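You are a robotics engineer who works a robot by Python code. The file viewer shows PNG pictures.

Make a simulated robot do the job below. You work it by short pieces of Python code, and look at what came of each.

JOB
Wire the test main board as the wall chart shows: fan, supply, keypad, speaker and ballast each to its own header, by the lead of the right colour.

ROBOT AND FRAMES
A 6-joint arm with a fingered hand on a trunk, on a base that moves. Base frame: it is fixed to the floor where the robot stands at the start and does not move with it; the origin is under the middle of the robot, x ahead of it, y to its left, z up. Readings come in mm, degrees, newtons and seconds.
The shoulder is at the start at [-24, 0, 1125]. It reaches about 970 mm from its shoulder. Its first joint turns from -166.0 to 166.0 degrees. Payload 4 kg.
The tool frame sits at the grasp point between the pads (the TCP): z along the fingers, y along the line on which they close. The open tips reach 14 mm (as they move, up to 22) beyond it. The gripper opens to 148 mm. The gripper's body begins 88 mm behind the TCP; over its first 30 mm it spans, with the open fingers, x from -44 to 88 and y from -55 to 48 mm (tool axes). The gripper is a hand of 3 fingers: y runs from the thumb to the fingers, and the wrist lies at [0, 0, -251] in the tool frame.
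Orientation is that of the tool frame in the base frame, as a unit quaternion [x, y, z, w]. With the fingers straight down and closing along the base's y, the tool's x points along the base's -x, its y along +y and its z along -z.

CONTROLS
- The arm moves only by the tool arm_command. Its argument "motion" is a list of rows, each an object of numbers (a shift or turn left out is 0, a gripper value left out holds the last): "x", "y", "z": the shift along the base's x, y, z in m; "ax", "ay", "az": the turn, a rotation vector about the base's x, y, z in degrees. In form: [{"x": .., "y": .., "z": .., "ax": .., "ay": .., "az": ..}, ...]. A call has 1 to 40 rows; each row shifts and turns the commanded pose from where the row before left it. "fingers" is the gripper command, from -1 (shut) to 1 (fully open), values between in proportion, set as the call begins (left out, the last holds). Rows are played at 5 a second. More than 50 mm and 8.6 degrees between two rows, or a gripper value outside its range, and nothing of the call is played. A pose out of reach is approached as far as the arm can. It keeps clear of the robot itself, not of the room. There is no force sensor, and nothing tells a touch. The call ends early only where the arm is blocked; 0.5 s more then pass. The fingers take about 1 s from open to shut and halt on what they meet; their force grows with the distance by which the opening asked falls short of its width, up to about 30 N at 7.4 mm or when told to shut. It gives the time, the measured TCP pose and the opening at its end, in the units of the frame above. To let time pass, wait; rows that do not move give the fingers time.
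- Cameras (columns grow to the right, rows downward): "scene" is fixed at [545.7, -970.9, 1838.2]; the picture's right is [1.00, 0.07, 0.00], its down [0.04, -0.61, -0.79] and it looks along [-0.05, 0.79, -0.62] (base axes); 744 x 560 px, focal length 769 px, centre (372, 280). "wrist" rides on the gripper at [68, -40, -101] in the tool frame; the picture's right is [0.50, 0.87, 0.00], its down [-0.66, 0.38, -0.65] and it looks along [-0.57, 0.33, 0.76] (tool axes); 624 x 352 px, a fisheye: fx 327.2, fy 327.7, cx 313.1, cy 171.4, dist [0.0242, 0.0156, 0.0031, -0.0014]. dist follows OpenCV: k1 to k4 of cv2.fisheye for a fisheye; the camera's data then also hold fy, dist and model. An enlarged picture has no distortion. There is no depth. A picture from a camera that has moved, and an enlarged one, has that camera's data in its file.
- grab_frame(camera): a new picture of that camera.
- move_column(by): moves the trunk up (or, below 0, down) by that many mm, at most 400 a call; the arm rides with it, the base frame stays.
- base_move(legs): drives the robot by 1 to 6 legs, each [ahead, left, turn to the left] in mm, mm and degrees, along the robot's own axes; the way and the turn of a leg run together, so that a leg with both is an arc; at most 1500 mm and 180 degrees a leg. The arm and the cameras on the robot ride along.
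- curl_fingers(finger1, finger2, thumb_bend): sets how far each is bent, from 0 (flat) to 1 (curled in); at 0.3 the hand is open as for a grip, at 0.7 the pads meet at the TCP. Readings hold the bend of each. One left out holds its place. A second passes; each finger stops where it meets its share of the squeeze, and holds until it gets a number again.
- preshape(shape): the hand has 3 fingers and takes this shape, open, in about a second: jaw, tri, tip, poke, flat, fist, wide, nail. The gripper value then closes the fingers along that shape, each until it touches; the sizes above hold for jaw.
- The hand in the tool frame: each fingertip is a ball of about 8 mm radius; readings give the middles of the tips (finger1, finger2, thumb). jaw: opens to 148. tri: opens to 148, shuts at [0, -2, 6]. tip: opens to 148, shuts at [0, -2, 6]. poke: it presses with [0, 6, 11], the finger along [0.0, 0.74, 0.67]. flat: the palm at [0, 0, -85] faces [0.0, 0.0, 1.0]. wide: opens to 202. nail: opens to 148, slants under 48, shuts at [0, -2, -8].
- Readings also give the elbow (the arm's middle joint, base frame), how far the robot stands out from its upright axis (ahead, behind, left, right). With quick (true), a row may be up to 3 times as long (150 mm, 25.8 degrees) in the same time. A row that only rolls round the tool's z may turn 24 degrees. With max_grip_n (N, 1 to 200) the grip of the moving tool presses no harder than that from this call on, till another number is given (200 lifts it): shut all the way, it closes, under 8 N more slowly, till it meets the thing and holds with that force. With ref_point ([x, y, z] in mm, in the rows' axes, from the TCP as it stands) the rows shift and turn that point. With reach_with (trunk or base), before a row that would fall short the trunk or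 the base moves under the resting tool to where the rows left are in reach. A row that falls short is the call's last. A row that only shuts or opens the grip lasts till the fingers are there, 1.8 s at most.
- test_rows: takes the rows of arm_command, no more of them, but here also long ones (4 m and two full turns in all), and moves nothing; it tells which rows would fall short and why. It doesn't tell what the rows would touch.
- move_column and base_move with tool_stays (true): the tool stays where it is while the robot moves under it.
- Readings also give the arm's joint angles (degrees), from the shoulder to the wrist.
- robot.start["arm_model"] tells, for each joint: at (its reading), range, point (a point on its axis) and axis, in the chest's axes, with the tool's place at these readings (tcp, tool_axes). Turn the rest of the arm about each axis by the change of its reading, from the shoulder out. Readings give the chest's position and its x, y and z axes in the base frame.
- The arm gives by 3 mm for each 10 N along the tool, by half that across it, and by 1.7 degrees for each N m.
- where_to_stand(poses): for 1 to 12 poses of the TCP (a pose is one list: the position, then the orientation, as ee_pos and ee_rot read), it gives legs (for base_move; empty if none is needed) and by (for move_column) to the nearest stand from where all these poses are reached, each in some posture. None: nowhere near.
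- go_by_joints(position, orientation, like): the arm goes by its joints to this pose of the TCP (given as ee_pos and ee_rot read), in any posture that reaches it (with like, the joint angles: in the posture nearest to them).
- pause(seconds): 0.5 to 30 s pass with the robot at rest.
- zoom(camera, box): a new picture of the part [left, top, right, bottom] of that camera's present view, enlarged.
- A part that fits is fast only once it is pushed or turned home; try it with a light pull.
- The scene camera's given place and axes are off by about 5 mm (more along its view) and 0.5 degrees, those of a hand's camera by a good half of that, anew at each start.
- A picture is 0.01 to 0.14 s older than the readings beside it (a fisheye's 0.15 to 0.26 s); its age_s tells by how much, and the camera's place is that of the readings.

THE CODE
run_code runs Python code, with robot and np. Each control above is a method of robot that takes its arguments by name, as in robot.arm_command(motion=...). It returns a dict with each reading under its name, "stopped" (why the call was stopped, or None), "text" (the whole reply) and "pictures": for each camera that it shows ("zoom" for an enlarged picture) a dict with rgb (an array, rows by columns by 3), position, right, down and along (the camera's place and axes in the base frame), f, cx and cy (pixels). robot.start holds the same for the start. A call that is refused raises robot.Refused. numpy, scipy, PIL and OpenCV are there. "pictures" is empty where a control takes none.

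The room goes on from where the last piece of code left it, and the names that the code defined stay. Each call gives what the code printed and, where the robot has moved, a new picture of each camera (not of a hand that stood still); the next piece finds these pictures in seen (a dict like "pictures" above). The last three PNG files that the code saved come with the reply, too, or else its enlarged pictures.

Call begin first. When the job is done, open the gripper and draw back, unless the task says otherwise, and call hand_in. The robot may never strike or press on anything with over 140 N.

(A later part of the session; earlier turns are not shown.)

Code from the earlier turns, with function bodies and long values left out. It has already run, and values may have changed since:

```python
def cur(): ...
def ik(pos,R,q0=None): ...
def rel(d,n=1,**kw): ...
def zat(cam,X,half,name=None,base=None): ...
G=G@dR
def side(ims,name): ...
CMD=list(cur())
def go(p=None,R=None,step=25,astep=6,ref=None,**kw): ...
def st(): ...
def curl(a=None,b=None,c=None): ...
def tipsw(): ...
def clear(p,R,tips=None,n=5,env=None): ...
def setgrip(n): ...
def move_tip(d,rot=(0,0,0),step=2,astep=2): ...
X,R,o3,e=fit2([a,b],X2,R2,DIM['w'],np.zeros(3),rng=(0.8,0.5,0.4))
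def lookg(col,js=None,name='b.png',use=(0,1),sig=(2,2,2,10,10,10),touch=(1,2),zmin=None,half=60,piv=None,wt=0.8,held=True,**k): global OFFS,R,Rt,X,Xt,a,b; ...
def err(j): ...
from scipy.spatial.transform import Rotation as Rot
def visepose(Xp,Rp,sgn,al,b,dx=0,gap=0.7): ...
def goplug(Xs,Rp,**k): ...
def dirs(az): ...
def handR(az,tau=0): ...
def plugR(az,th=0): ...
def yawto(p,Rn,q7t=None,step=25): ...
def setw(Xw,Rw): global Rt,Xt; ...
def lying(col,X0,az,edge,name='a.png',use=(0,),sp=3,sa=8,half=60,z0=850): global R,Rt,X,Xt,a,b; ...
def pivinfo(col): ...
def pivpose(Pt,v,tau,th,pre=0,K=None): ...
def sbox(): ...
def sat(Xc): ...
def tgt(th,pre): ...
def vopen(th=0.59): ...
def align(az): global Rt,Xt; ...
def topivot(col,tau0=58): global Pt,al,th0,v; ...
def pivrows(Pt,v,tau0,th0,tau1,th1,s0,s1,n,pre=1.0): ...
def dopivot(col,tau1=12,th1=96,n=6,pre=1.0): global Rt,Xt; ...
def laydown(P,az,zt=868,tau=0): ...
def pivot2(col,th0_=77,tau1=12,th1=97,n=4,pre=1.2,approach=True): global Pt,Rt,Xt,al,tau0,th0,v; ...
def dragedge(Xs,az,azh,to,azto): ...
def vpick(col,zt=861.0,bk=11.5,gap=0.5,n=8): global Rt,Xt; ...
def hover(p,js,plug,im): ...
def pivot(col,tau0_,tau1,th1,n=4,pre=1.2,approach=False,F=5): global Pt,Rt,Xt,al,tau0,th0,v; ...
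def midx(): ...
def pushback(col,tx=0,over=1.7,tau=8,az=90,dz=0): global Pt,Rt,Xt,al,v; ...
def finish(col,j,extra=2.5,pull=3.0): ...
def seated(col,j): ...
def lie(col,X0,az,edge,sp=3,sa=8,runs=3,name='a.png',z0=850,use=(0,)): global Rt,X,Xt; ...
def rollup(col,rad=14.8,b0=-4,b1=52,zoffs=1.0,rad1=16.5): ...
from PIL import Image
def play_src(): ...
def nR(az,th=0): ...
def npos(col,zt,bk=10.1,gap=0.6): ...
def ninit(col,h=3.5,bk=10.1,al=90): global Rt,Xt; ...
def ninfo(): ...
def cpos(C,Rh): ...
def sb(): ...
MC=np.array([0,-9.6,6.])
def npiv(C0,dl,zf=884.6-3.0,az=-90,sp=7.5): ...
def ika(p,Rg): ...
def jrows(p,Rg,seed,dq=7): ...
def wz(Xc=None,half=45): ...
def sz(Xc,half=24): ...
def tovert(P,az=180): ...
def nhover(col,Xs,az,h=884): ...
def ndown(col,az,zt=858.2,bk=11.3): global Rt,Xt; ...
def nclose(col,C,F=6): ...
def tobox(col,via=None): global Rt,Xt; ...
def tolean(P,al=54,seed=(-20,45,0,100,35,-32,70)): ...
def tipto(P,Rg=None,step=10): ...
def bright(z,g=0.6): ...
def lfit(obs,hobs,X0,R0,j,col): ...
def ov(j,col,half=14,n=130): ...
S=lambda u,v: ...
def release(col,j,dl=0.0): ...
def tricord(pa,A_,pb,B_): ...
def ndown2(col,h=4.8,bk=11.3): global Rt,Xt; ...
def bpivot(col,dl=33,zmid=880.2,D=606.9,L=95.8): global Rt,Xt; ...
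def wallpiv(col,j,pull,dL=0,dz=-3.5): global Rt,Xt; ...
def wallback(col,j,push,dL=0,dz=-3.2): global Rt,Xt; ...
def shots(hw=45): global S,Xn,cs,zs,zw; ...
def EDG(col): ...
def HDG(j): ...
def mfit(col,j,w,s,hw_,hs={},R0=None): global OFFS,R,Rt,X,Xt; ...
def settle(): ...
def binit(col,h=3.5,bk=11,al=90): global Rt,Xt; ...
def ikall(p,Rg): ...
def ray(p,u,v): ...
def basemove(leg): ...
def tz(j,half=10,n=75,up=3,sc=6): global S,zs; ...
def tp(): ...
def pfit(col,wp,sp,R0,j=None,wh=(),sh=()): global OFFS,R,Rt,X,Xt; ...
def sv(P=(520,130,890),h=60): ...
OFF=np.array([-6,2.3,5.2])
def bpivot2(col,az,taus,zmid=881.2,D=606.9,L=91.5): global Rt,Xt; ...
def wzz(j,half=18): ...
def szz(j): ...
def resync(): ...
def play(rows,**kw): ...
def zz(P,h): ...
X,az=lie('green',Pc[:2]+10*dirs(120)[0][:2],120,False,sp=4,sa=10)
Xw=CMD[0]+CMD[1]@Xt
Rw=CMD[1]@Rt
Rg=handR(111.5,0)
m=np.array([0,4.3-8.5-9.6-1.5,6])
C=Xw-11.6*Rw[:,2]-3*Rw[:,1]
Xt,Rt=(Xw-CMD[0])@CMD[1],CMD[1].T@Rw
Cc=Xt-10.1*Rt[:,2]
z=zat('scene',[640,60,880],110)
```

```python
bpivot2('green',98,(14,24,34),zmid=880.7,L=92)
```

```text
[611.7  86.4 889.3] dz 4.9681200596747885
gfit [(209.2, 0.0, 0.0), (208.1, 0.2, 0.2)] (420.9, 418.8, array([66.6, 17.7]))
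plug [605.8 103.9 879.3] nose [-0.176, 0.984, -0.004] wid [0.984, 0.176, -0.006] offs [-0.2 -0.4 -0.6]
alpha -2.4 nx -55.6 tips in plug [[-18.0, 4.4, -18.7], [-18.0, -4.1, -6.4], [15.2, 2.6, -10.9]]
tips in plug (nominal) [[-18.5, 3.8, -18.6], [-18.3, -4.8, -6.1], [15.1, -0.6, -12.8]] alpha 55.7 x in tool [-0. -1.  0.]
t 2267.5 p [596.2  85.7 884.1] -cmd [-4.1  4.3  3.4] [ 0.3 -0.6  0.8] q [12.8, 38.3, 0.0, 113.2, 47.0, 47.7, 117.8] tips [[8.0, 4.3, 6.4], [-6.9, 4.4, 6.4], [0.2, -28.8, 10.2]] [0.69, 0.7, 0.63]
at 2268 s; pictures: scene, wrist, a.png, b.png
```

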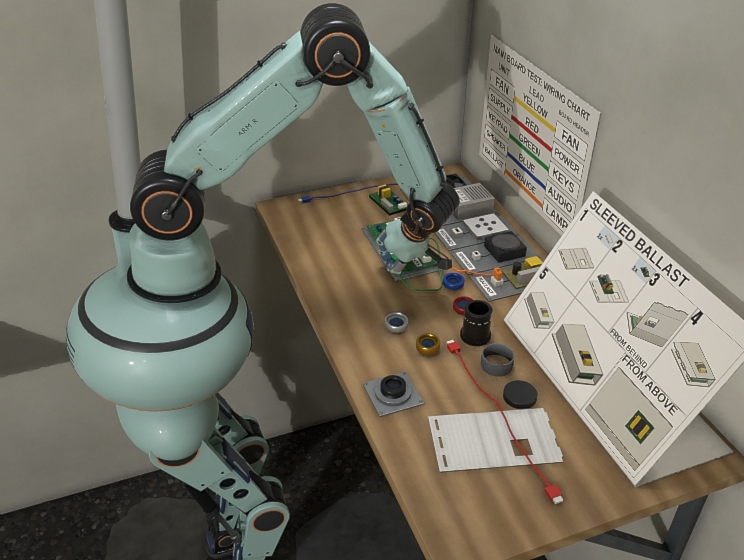

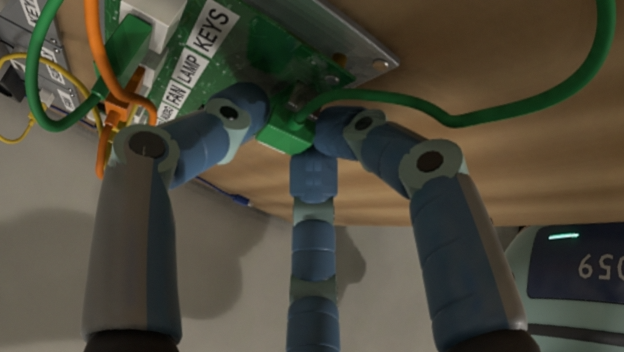

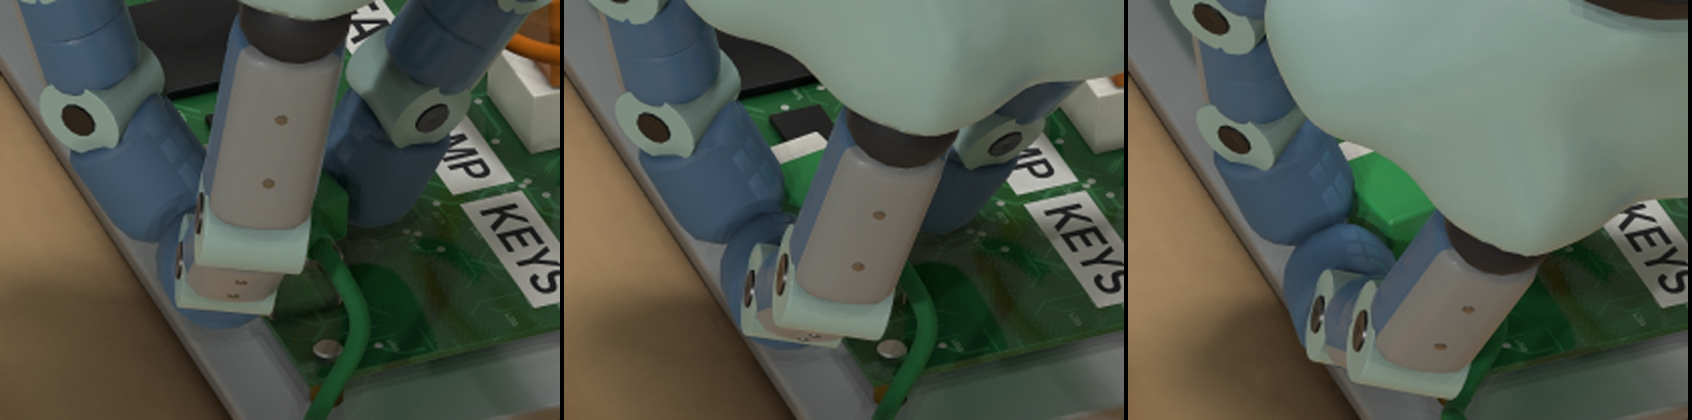

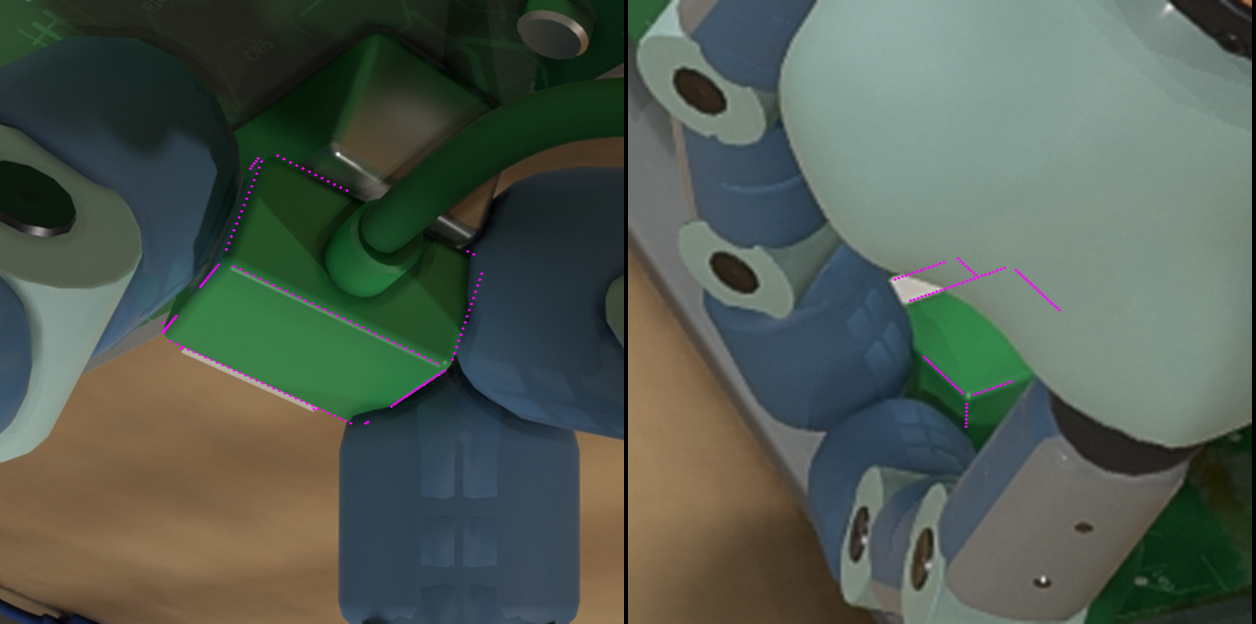

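```python
rel([0,0,8],2); rel([0,0,40],3)
go([630,90,975],handR(110,-25),ref=MC,step=12,astep=6)
go([680,95,990],handR(180,0),ref=MC,step=12,astep=7)
tolean([770,135,980],55,seed=(-12,35,0,110,15,-35,84)); settle(); st()
ninit('green',h=0.8,al=58.5,bk=11.8); lookg('green',sig=(1,1.2,1.2,3,3,3),runs=2); ninfo()
z=zat('scene',[720,110,920],130); Image.fromarray(z['rgb']).save('a.png')
```

```text
[ -4.  26.   0. 100.  -1.  48.  94.] [-11.  29.   0. 126.  16. -36.  82.] 15 path [[690.0, 94.0, 987.0], [717.0, 115.0, 967.0], [739.0, 129.0, 958.0], [756.0, 135.0, 960.0], [764.0, 132.0, 971.0]]
None
t 2277.4 p [761.4 129.2 989.4] -cmd [-3.6  3.8  6. ] [-0.5 -0.1  0.6] q [-11.6, 28.1, 0.0, 126.3, 16.5, -35.9, 81.4] tips [[7.6, 3.9, 5.8], [-8.3, 2.4, 6.1], [0.3, -29.2, 9.7]] [0.7, 0.7, 0.63]
gfit [(269.8, 0.0, 0.0), (269.6, 0.0, 0.1)] (536.9, 535.8, array([69.1, 40.5]))
plug [766.7 142.4 971.9] nose [-0.108, 0.001, -0.994] wid [0.084, 0.996, -0.008] offs [-0.2 -0.  -0.1]
alpha 1.1 nx -61.4 tips in plug [[-17.1, 3.7, -20.5], [-16.4, -3.7, -6.4], [15.8, 0.6, -11.9]]
tips in plug (nominal) [[-17.9, 4.0, -20.4], [-18.7, -3.2, -7.1], [15.5, -2.4, -13.2]] alpha 61.4 x in tool [ 0.1 -1.   0.1]
at 2277 s; pictures: scene, wrist, b.png, a.png
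```

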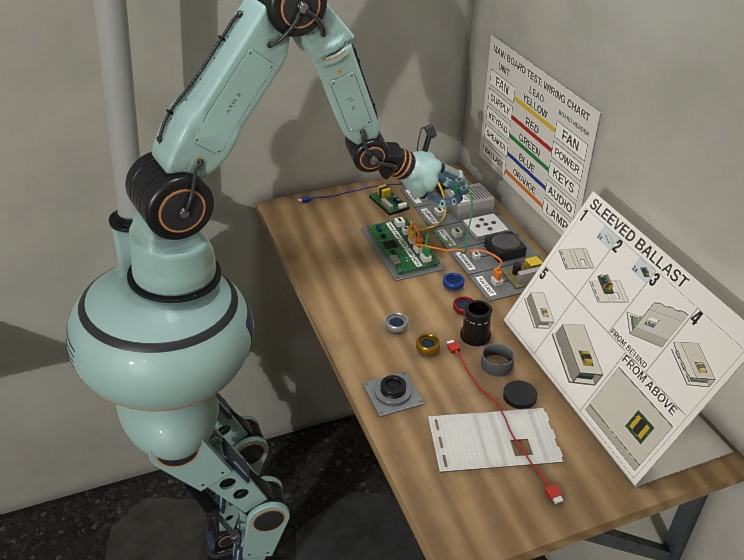

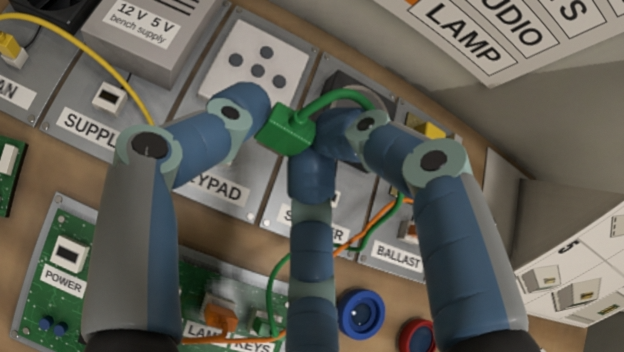

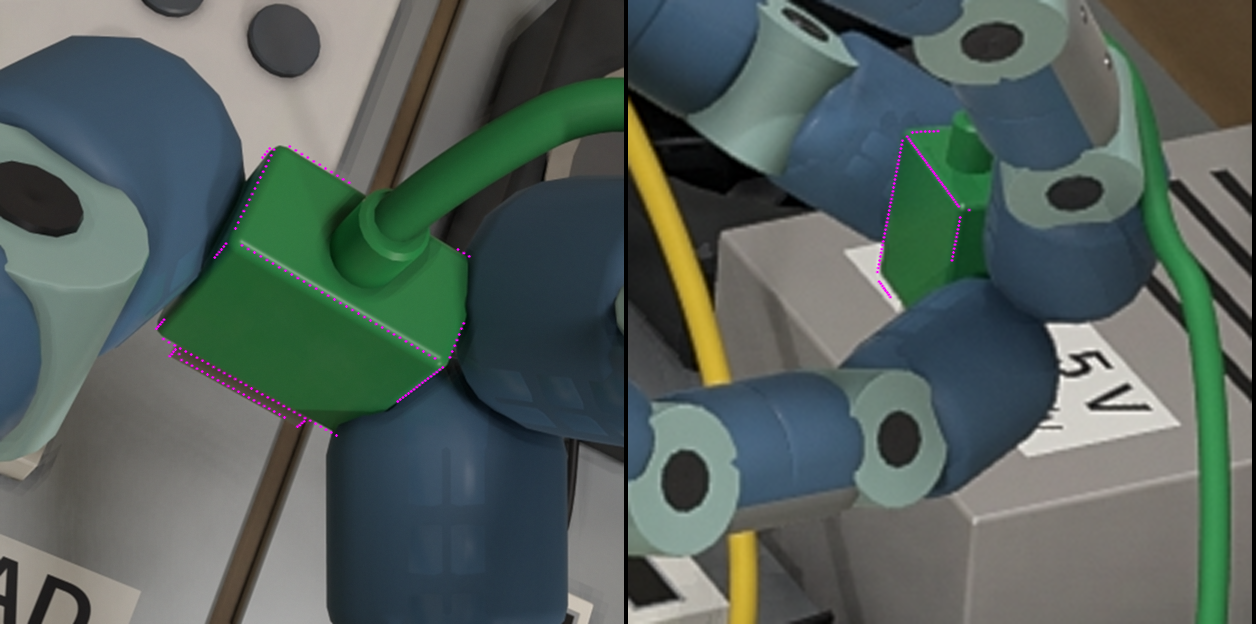

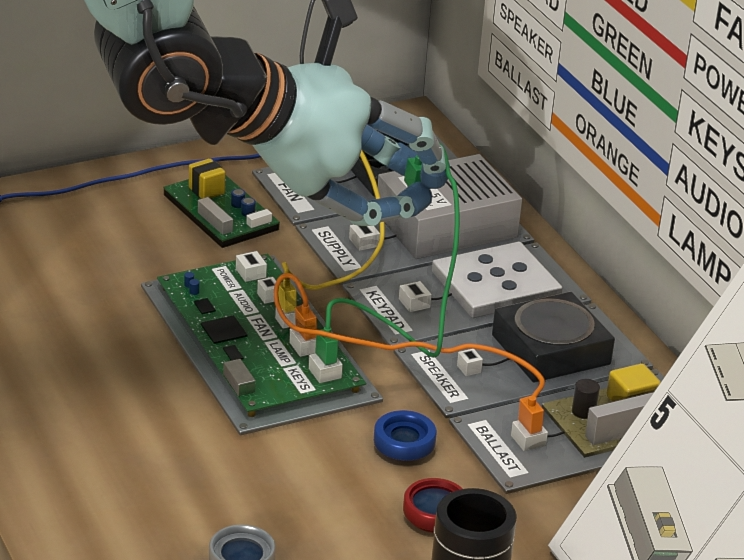

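```python
Rg=Rot.from_rotvec([0,0,np.radians(3)]).as_matrix()@handR(180,56)
tipto(G[7]+[6,-12,50],Rg); tipto(G[7]+[6,-8,25],Rg); tipto(G[7]+[6,0,12],Rg,step=5)
setgrip(20); r=curl(0.70,0.70,0.75); settle(); st()
lookg('green',js=[7],sig=(1,1.2,1.2,4,4,4),runs=3); ninfo()
z=zat('scene',[720,130,900],70); Image.fromarray(z['rgb']).save('a.png')
```

```text
t 2283.8 p [785.5 142.3 905.2] -cmd [-5.7  3.4  5.6] [-0.4 -0.3  0.3] q [-11.4, 42.6, 0.0, 119.3, 10.6, -43.8, 85.4] tips [[6.2, 5.6, 7.0], [-7.4, 5.0, 6.2], [0.3, -21.8, 8.8]] [0.7, 0.69, 0.65]
camfix [ 0.5 -0.7  0.2] 117.9
gfit [(264.4, 0.0, 0.0), (260.4, 0.1, 0.4), (259.8, 0.3, 1.3)] (574.5, 584.7, array([50.4, 41.5]))
plug [783.5 153.  892.4] nose [-0.562, 0.007, -0.827] wid [0.069, 0.997, -0.039] offs [ 0.5 -0.1  0.3]
alpha 97.4 nx -87.4 tips in plug [[-15.7, 3.5, -19.4], [-15.8, 2.7, -5.8], [11.4, 2.0, -12.3]]
tip-slot [-3.8 -2.  17.9] shoulder [ 0.7 -2.1 24.5] rot err [-1.  34.2 -4.5]
tips in plug (nominal) [[-14.9, 2.3, -20.8], [-15.5, 2.5, -5.6], [11.1, -0.3, -12.0]] alpha 90.3 x in tool [ 0.  -1.   0.1]
at 2284 s; pictures: scene, wrist, b.png, a.png
```

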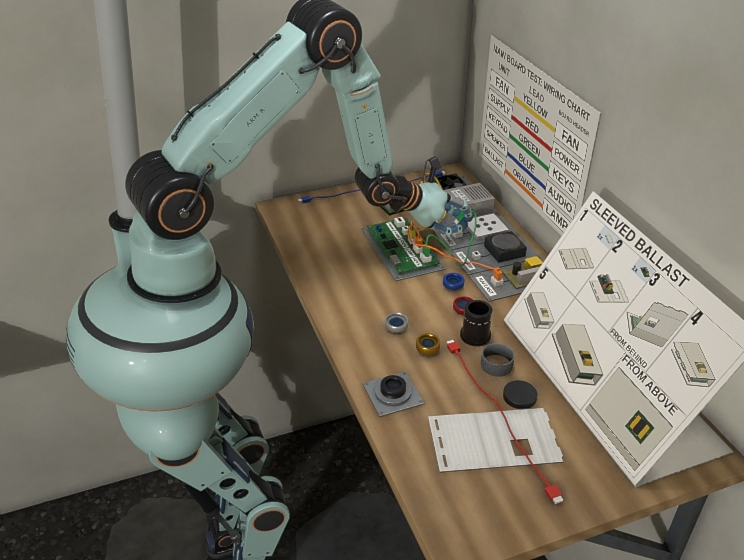

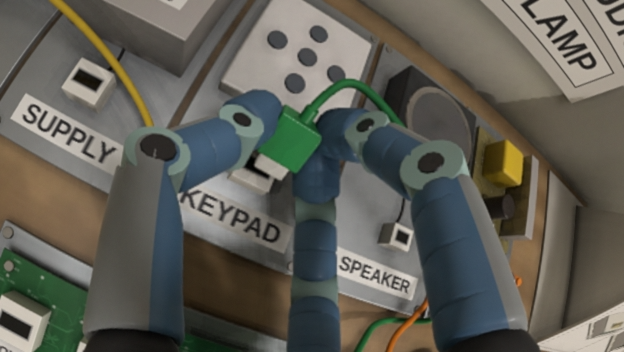

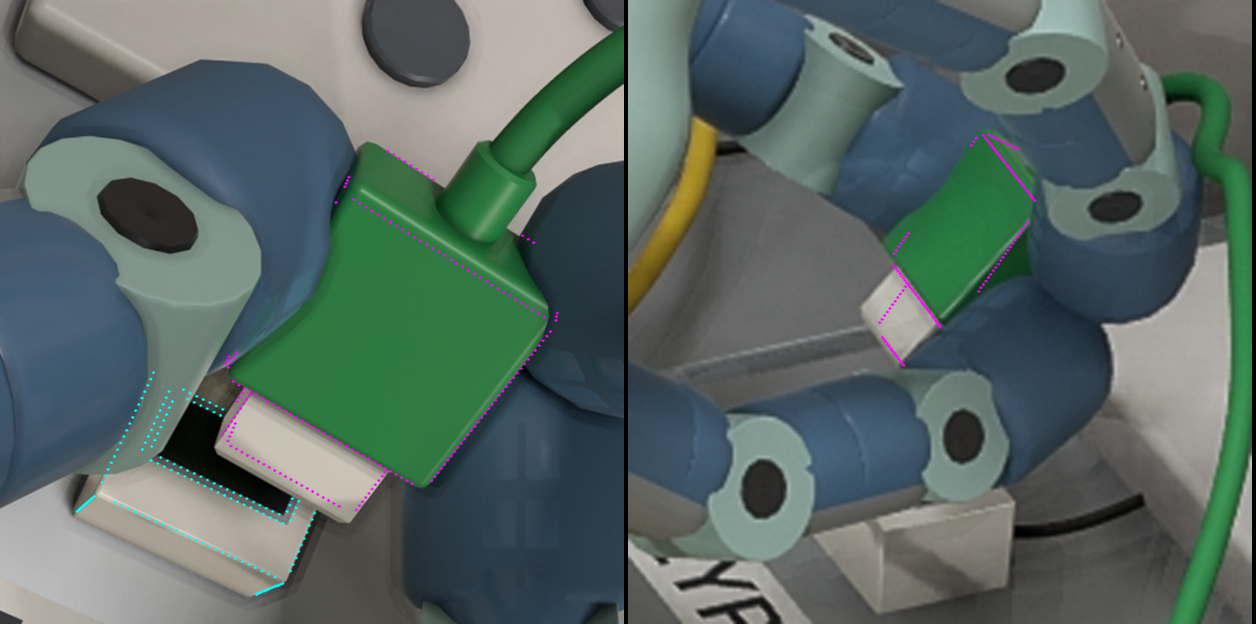

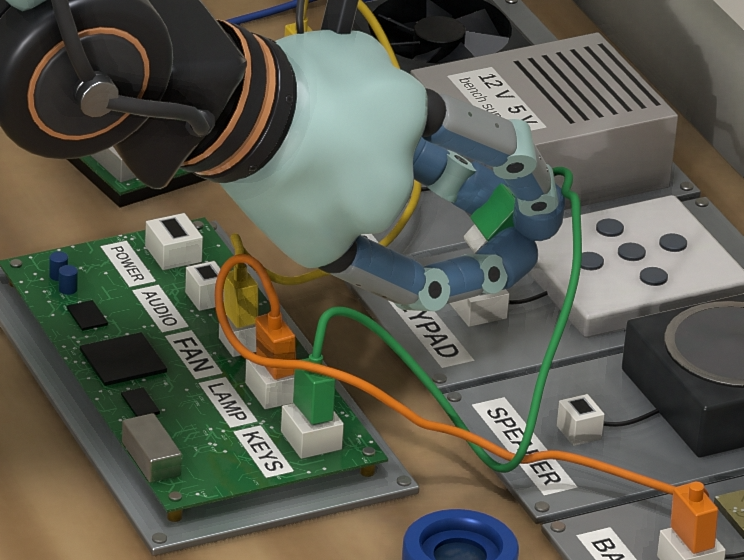

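```python
move_tip([0,0,0],rot=(0.5,0,3.0)); e,re=err(7); print(e,re)
d=np.array([14.0-e[0],-0.5-e[1],-2.5-e[2]]); print(clear(cur()[0]+d,CMD[1],n=4),clear(cur()[0]+d-[12,0,0],CMD[1],n=4))
move_tip([d[0],d[1],0],step=4); move_tip([0,0,d[2]],step=5); settle(); Pw=G[7]+[12,0,6]; ims=[wz(Pw),sz(Pw)]
rel([-7,0,0],3); settle(); ims+=[wz(Pw),sz(Pw)]; st(); side(ims,'a.png')
Q=Rot.from_rotvec([0,np.radians(12),0]).as_matrix(); pv=np.array([0,Xt[1],7]); Xt=pv+Q@(Xt-pv); Rt=Q@Rt
lookg('green',js=[7],sig=(1.2,1.2,1.5,6,4,4),runs=3); ninfo()
```

```text
[-3.6 -2.  18. ] [-1.  34.2 -4.5]
[('f2.0', 'skeypad', 2.5), ('f2.1', 'plates', 4.7), ('f2.1', 'skeypad', 4.7), ('f2.0', 'keypad', 6.4)] [('f2.0', 'skeypad', -0.4), ('palm2', 'p3', 4.3), ('f2.1', 'plates', 4.7), ('f2.1', 'skeypad', 4.7)]
t 2292.5 p [799.6 145.3 886.4] -cmd [-2.8  4.7  7.4] [-0.9 -0.4  0.4] q [-9.7, 46.2, 0.0, 116.0, 4.6, -44.2, 87.2] tips [[6.2, 5.6, 7.0], [-7.4, 5.0, 6.2], [-0.3, -23.2, 8.9]] [0.7, 0.7, 0.65]
camfix [ 0.2 -1.1 -0.2] 184.5
gfit [(331.9, 0.0, 0.0), (331.9, 0.0, 0.1), (331.1, 0.0, 0.1)] (615.5, 604.8, array([78.8, 71.9]))
plug [796.  154.6 873.9] nose [-0.635, -0.018, -0.772] wid [0.006, 1.0, -0.029] offs [0.2 0.2 0.3]
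alpha 149.2 nx -83.4 tips in plug [[-16.1, 2.7, -18.8], [-16.3, 3.3, -5.2], [12.4, 2.3, -10.9]]
tip-slot [ 8.1 -0.7 -0.1] shoulder [13.2 -0.5  6. ] rot err [-1.5 39.4 -0.9]
tips in plug (nominal) [[-15.3, 1.5, -20.1], [-16.0, 3.1, -5.0], [12.1, -0.2, -10.9]] alpha 95.7 x in tool [ 0.1 -1.   0.1]
at 2293 s; pictures: scene, wrist, a.png, b.png
```

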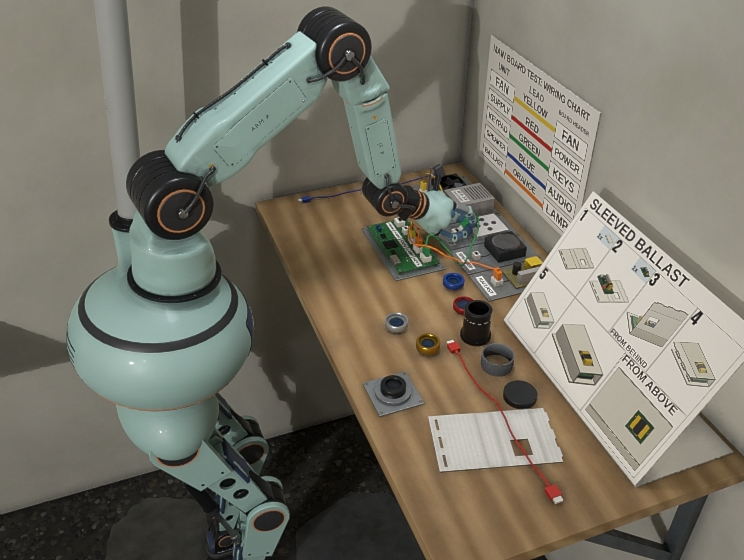

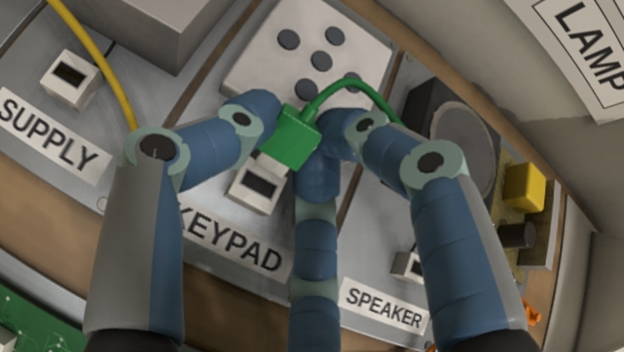

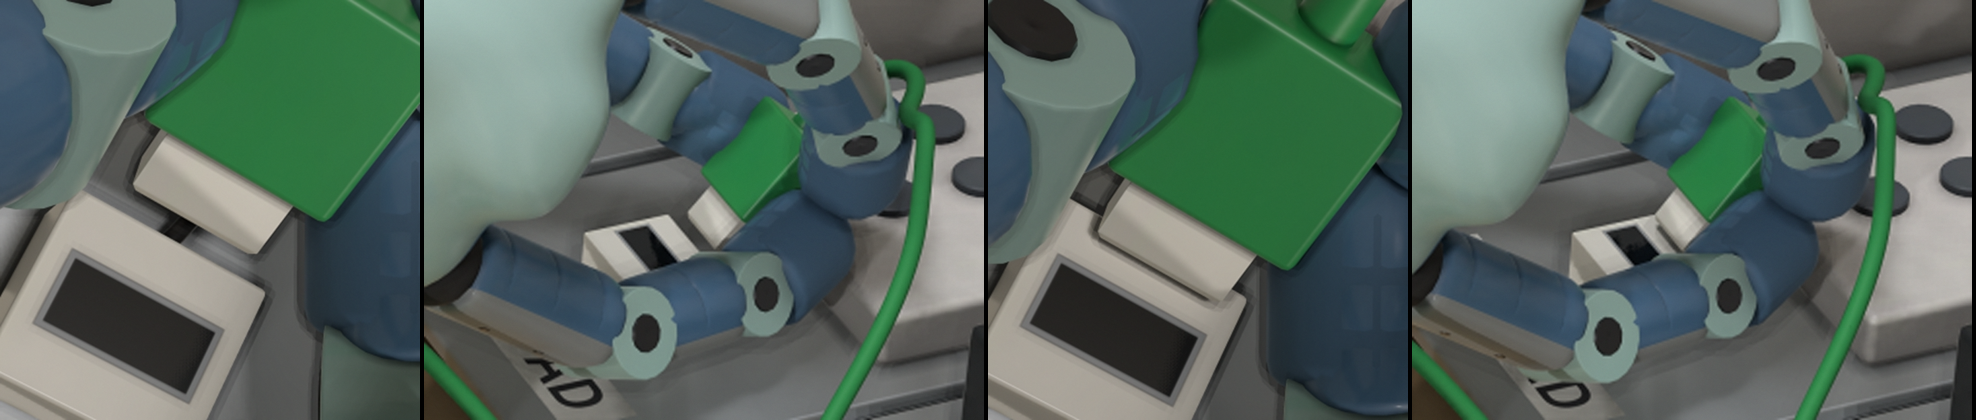

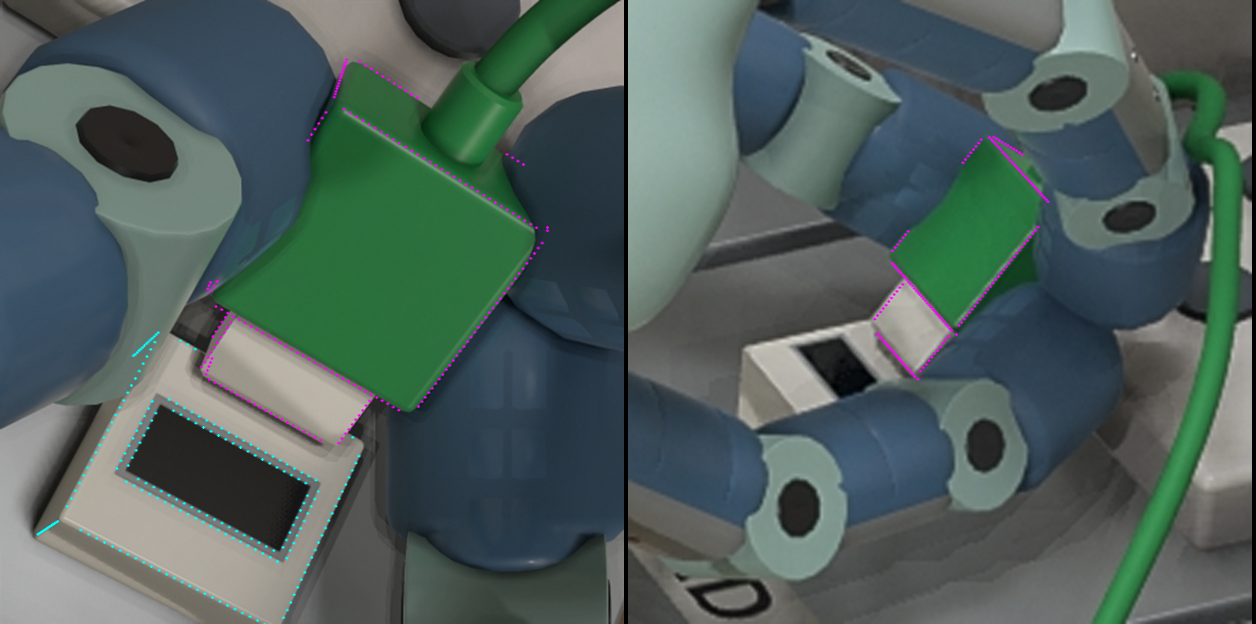

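```python
rel([3,0,6],2); rel([0,0,25],3); go(np.array([745,105,965.]),handR(180,55),ref=MC,step=12,astep=4)
tovert([690,70,995],180); go(np.array([620,70,960.]),handR(150,0),ref=MC,step=12,astep=7); go(np.array([555,105,900.]),handR(125,0),ref=MC,step=12,astep=7); settle(); st()
lookg('green',sig=(1.2,1.2,1.5,6,4,4),runs=3); ninfo(); z=zat('scene',[640,60,880],110); Image.fromarray(z['rgb']).save('a.png')
```

```text
[ -7.  29.   0. 131.   9. -41.  86.] [-1. 27.  0. 98. -0. 49. 91.] 17 path [[743.0, 97.0, 962.0], [746.0, 98.0, 950.0], [743.0, 96.0, 946.0], [733.0, 90.0, 951.0], [718.0, 79.0, 966.0], [698.0, 66.0, 991.0]]
None
t 2304.6 p [542.8 103.8 910.6] -cmd [-4.3  4.3  4.6] [ 0.  -0.   0.8] q [-8.5, 22.3, 0.0, 129.5, -2.4, 22.7, 154.5] tips [[5.6, 5.0, 5.8], [-7.4, 5.0, 6.2], [-0.3, -23.2, 8.9]] [0.7, 0.7, 0.65]
gfit [(220.9, 0.0, 0.0), (218.3, 0.5, 2.3), (217.8, 0.2, 0.4)] (433.6, 413.4, array([67.3, 31.5]))
plug [544.4 120.4 906. ] nose [-0.522, 0.839, 0.155] wid [0.832, 0.54, -0.124] offs [ 0.4 -0.5 -0.5]
alpha 156.4 nx -80.3 tips in plug [[-15.4, -0.2, -19.2], [-16.0, 2.3, -6.4], [12.6, 0.6, -11.9]]
tips in plug (nominal) [[-15.0, -0.4, -21.1], [-15.8, 2.1, -6.2], [12.3, -1.8, -11.8]] alpha 98.9 x in tool [ 0.1 -1.   0.1]
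at 2305 s; pictures: scene, wrist, b.png, a.png
```

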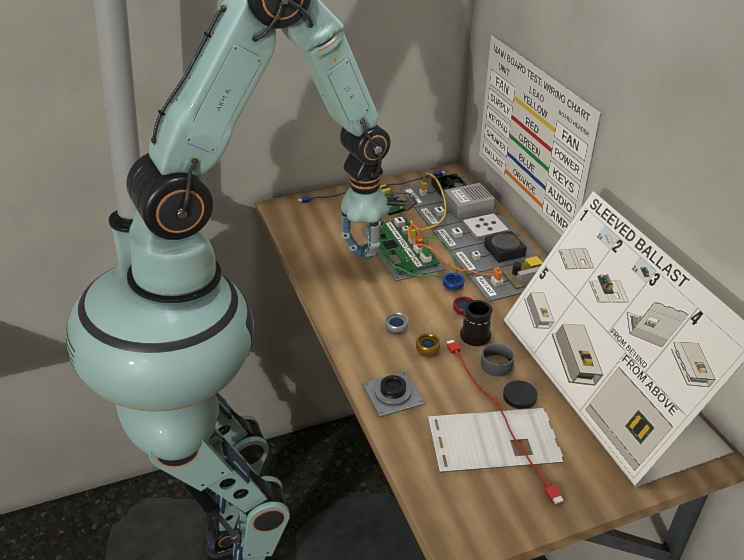

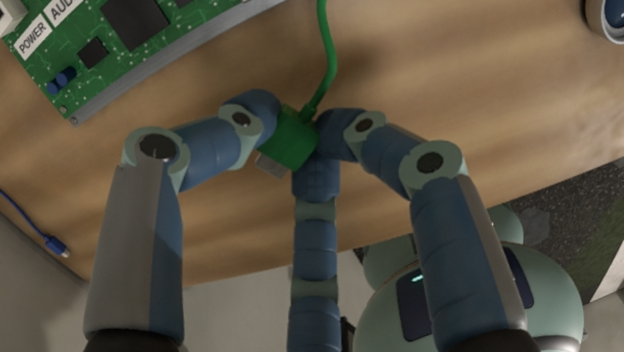

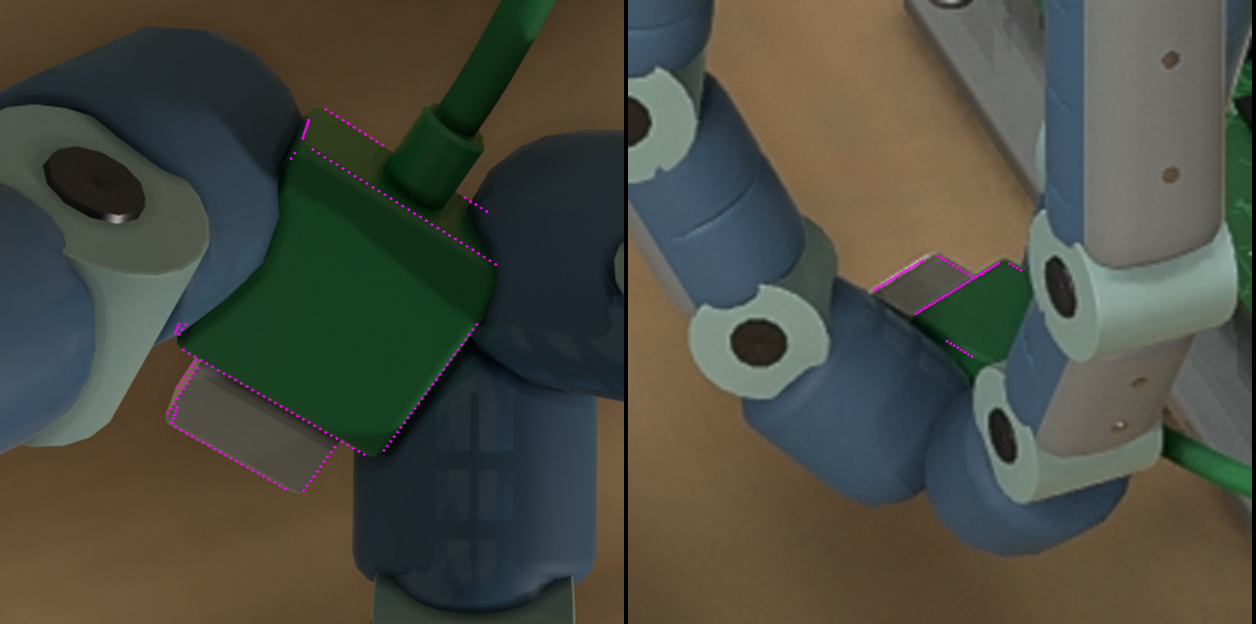

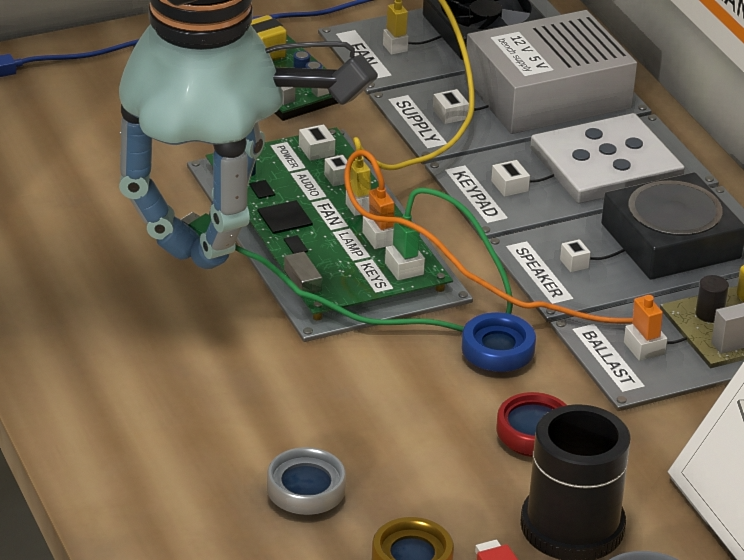

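```python
go(np.array([548,105,861.5])-OFF,handR(124,0),ref=MC,step=6); settle(); print(tipsw()[:,2])
setgrip(6); r=curl(0.70,0.70,0.75); settle(); print(r['fingertips'],r['bend']); lookg('green',sig=(1.2,1.2,1.5,6,4,4),runs=2,name='c.png'); ninfo()
Pc=X-10*R[:,2]
r=curl(0.69,0.69,0.555); rel(CMD[1][:,1]*2); rel([0,0,26],3); curl(0.66,0.66,0.55); curl(0.70,0.70,0.55); settle()
X,az=lie('green',Pc[:2]+10*dirs(122)[0][:2],122,False,sp=4,sa=10)
```

```text
[860.  859.9 859.3]
[[7.6, 9.8, 5.6], [-6.9, 9.7, 6.3], [0.0, -19.2, 7.6]] [0.68, 0.68, 0.66]
gfit [(260.0, 0.0, 0.0), (259.3, 0.1, 0.4)] (533.0, 517.6, array([69. , 36.4]))
plug [539.4 114.3 862.5] nose [-0.531, 0.839, 0.123] wid [0.84, 0.54, -0.057] offs [ 0.2 -0.   0. ]
alpha 161.1 nx -82.4 tips in plug [[-15.8, -0.6, -20.7], [-16.2, 1.9, -6.4], [13.0, 0.9, -12.2]]
tips in plug (nominal) [[-10.7, -0.4, -20.5], [-11.3, 1.5, -5.5], [12.9, -0.2, -12.0]] alpha 97.2 x in tool [ 0.  -1.   0.1]
gfit [(195.5, 0.0, 0.0), (194.7, 0.6, 3.7), (191.8, 1.1, 4.9)] (453.2, 473.7, array([61.7]))
plug [552.5 117.2 853.7] nose [-0.06, 0.973, -0.223] wid [0.998, 0.061, -0.004] offs [0. 0. 0.]
alpha 66.4 nx -56.4 tips in plug [[-12.1, -27.9, -33.1], [-21.5, -30.5, -20.4], [16.4, -34.4, -6.0]]
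az 93.6 X [552.2 117.5 852.8] in tool [ -7.3 -20.5  41.6] tool-cmd [-4.8  3.6  6.1]
at 2315 s; pictures: scene, wrist, c.png, a.png
```

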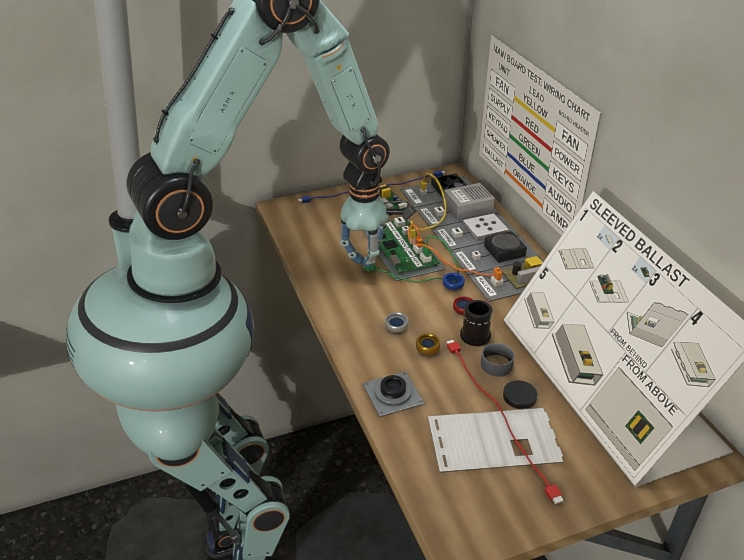

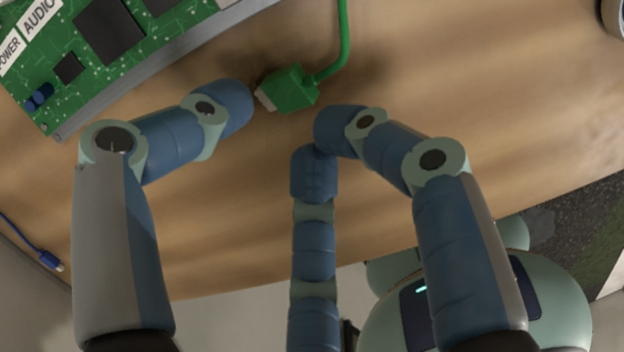

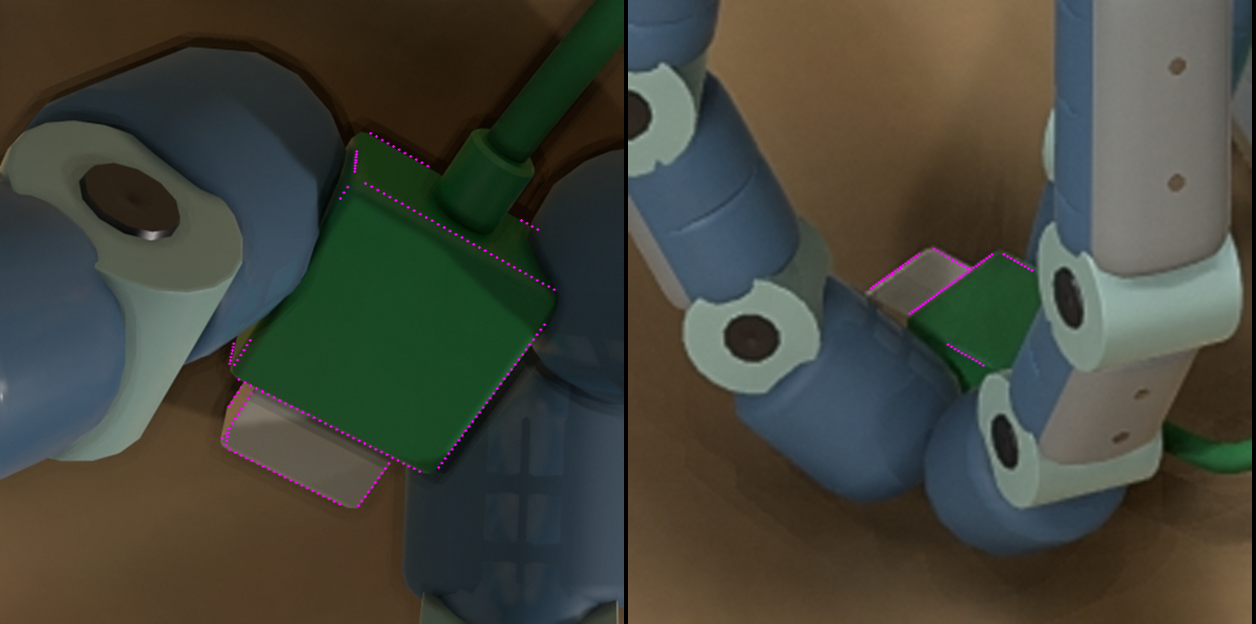

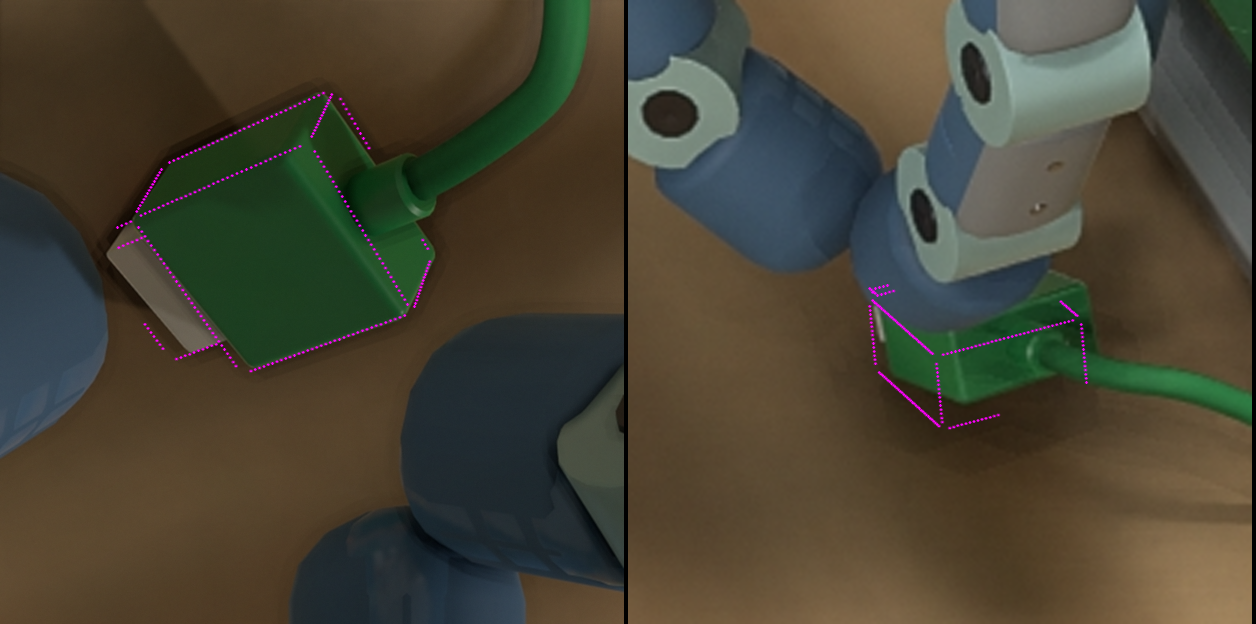

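```python
setw(X+[0.5,-1,2.2],nR(97,24)); lookg('green',sig=(1.5,1.5,1.5,7,5,5),runs=4,held=False); print(np.degrees(np.arcsin(-R[2,2])),np.degrees(np.arctan2(R[1,2],R[0,2])),X-10.1*R[:,2])
z=zat('scene',[620,70,870],90); Image.fromarray(z['rgb']).save('a.png')
```

```text
gfit [(325.0, 0.0, 0.0), (324.6, 0.1, 0.8), (323.4, 0.0, 0.5), (323.0, 0.1, 0.9)] (639.2, 625.4, array([90.8, 47.3]))
plug [552.6 116.2 853.7] nose [-0.122, 0.917, -0.38] wid [0.991, 0.136, 0.01] offs [0.3 0.1 0.2]
alpha 48.3 nx -55.3 tips in plug [[-13.5, -22.9, -35.4], [-21.8, -28.0, -22.8], [17.1, -32.5, -11.7]]
22.33646017801811 97.57917652121105 [553.8 107.  857.6]
at 2315 s; pictures: b.png, a.png
```

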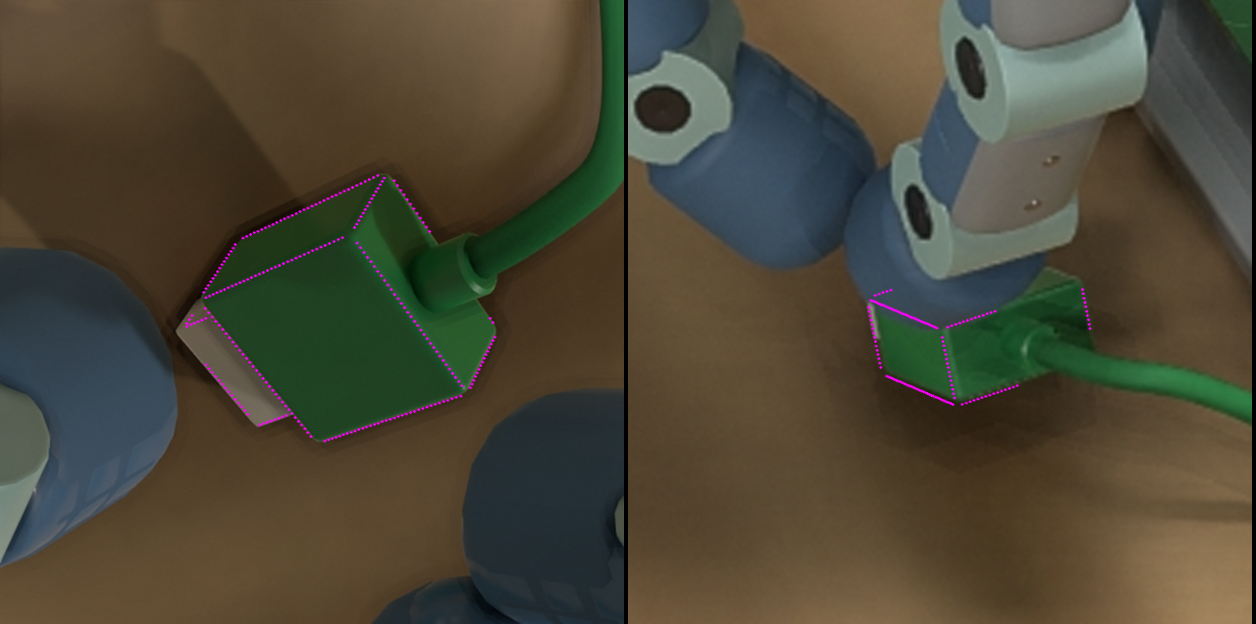

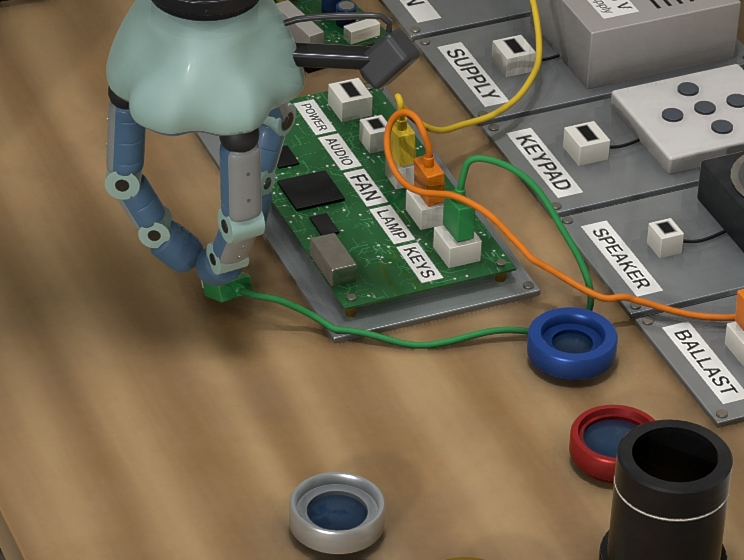

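```python
Xw=CMD[0]+CMD[1]@Xt; Rw=CMD[1]@Rt; m=np.array([0,4.3-8.5-9.6-2.0,6])
C=Xw-11.3*Rw[:,2]-2.4*Rw[:,1]; print(C+OFF); C[2]=860.9-OFF[2]+0.4
for a_,t_ in ((104,-2),(106,-2),(108,-1),(110,0)): print(a_,t_,ik(C+OFF-handR(a_,t_)@m,handR(a_,t_)))
Rg=handR(106,-2)
go(C+[0,0,16],Rg,ref=m,step=6); curl(None,None,0.562); go(C,Rg,ref=m,step=4); settle(); Xt,Rt=(Xw-CMD[0])@CMD[1],CMD[1].T@Rw; print(tipsw()[:,2])
rel(-CMD[1][:,1]*1.5); setgrip(6); r=curl(0.70,0.70,0.75); settle(); st()
ninit('green',h=2.4,al=67,bk=11.3); lookg('green',sig=(1.5,1.5,1.5,6,5,5),runs=3); ninfo()
```

```text
[552.8 105.3 859.3]
104 -2 (array([ -6.8,  28.6,   0. , 130.1,   4.8,  16. , 167.8]), np.True_)
106 -2 (array([ -6.7,  28.6,   0. , 130.1,   4.7,  16.1, 165.7]), np.True_)
108 -1 (array([ -7.3,  28.6,   0. , 130.2,   1. ,  15.8, 168. ]), np.True_)
110 0 (array([ -7.9,  28.5,   0. , 130.3,  -2.9,  15.6, 170.3]), np.True_)
[860.5 860.8 860.8]
t 2321.1 p [539.7 102.4 867.6] -cmd [-5.3  3.5  5.5] [ 0.1 -0.2  0.8] q [-6.9, 28.8, 0.0, 129.6, 4.3, 16.2, 165.6] tips [[6.4, 4.2, 5.9], [-8.2, 3.7, 6.2], [-0.2, -28.9, 9.5]] [0.7, 0.7, 0.62]
gfit [(149.8, 0.0, 0.0), (149.1, 0.1, 0.2), (148.4, 0.1, 0.2)] (289.2, 279.3, array([58.1,  8.8]))
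plug [550.4 116.2 854.7] nose [-0.217, 0.917, -0.335] wid [0.976, 0.199, -0.087] offs [ 0.  -0.1 -0.1]
alpha 8.7 nx -68.2 tips in plug [[-17.2, 0.5, -19.4], [-18.0, -4.6, -5.7], [15.4, -2.4, -10.1]]
tips in plug (nominal) [[-17.5, 1.0, -20.5], [-19.0, -4.4, -6.4], [15.1, -5.1, -11.4]] alpha 68.5 x in tool [ 0.1 -1.   0.1]
at 2321 s; pictures: scene, wrist, b.png
```

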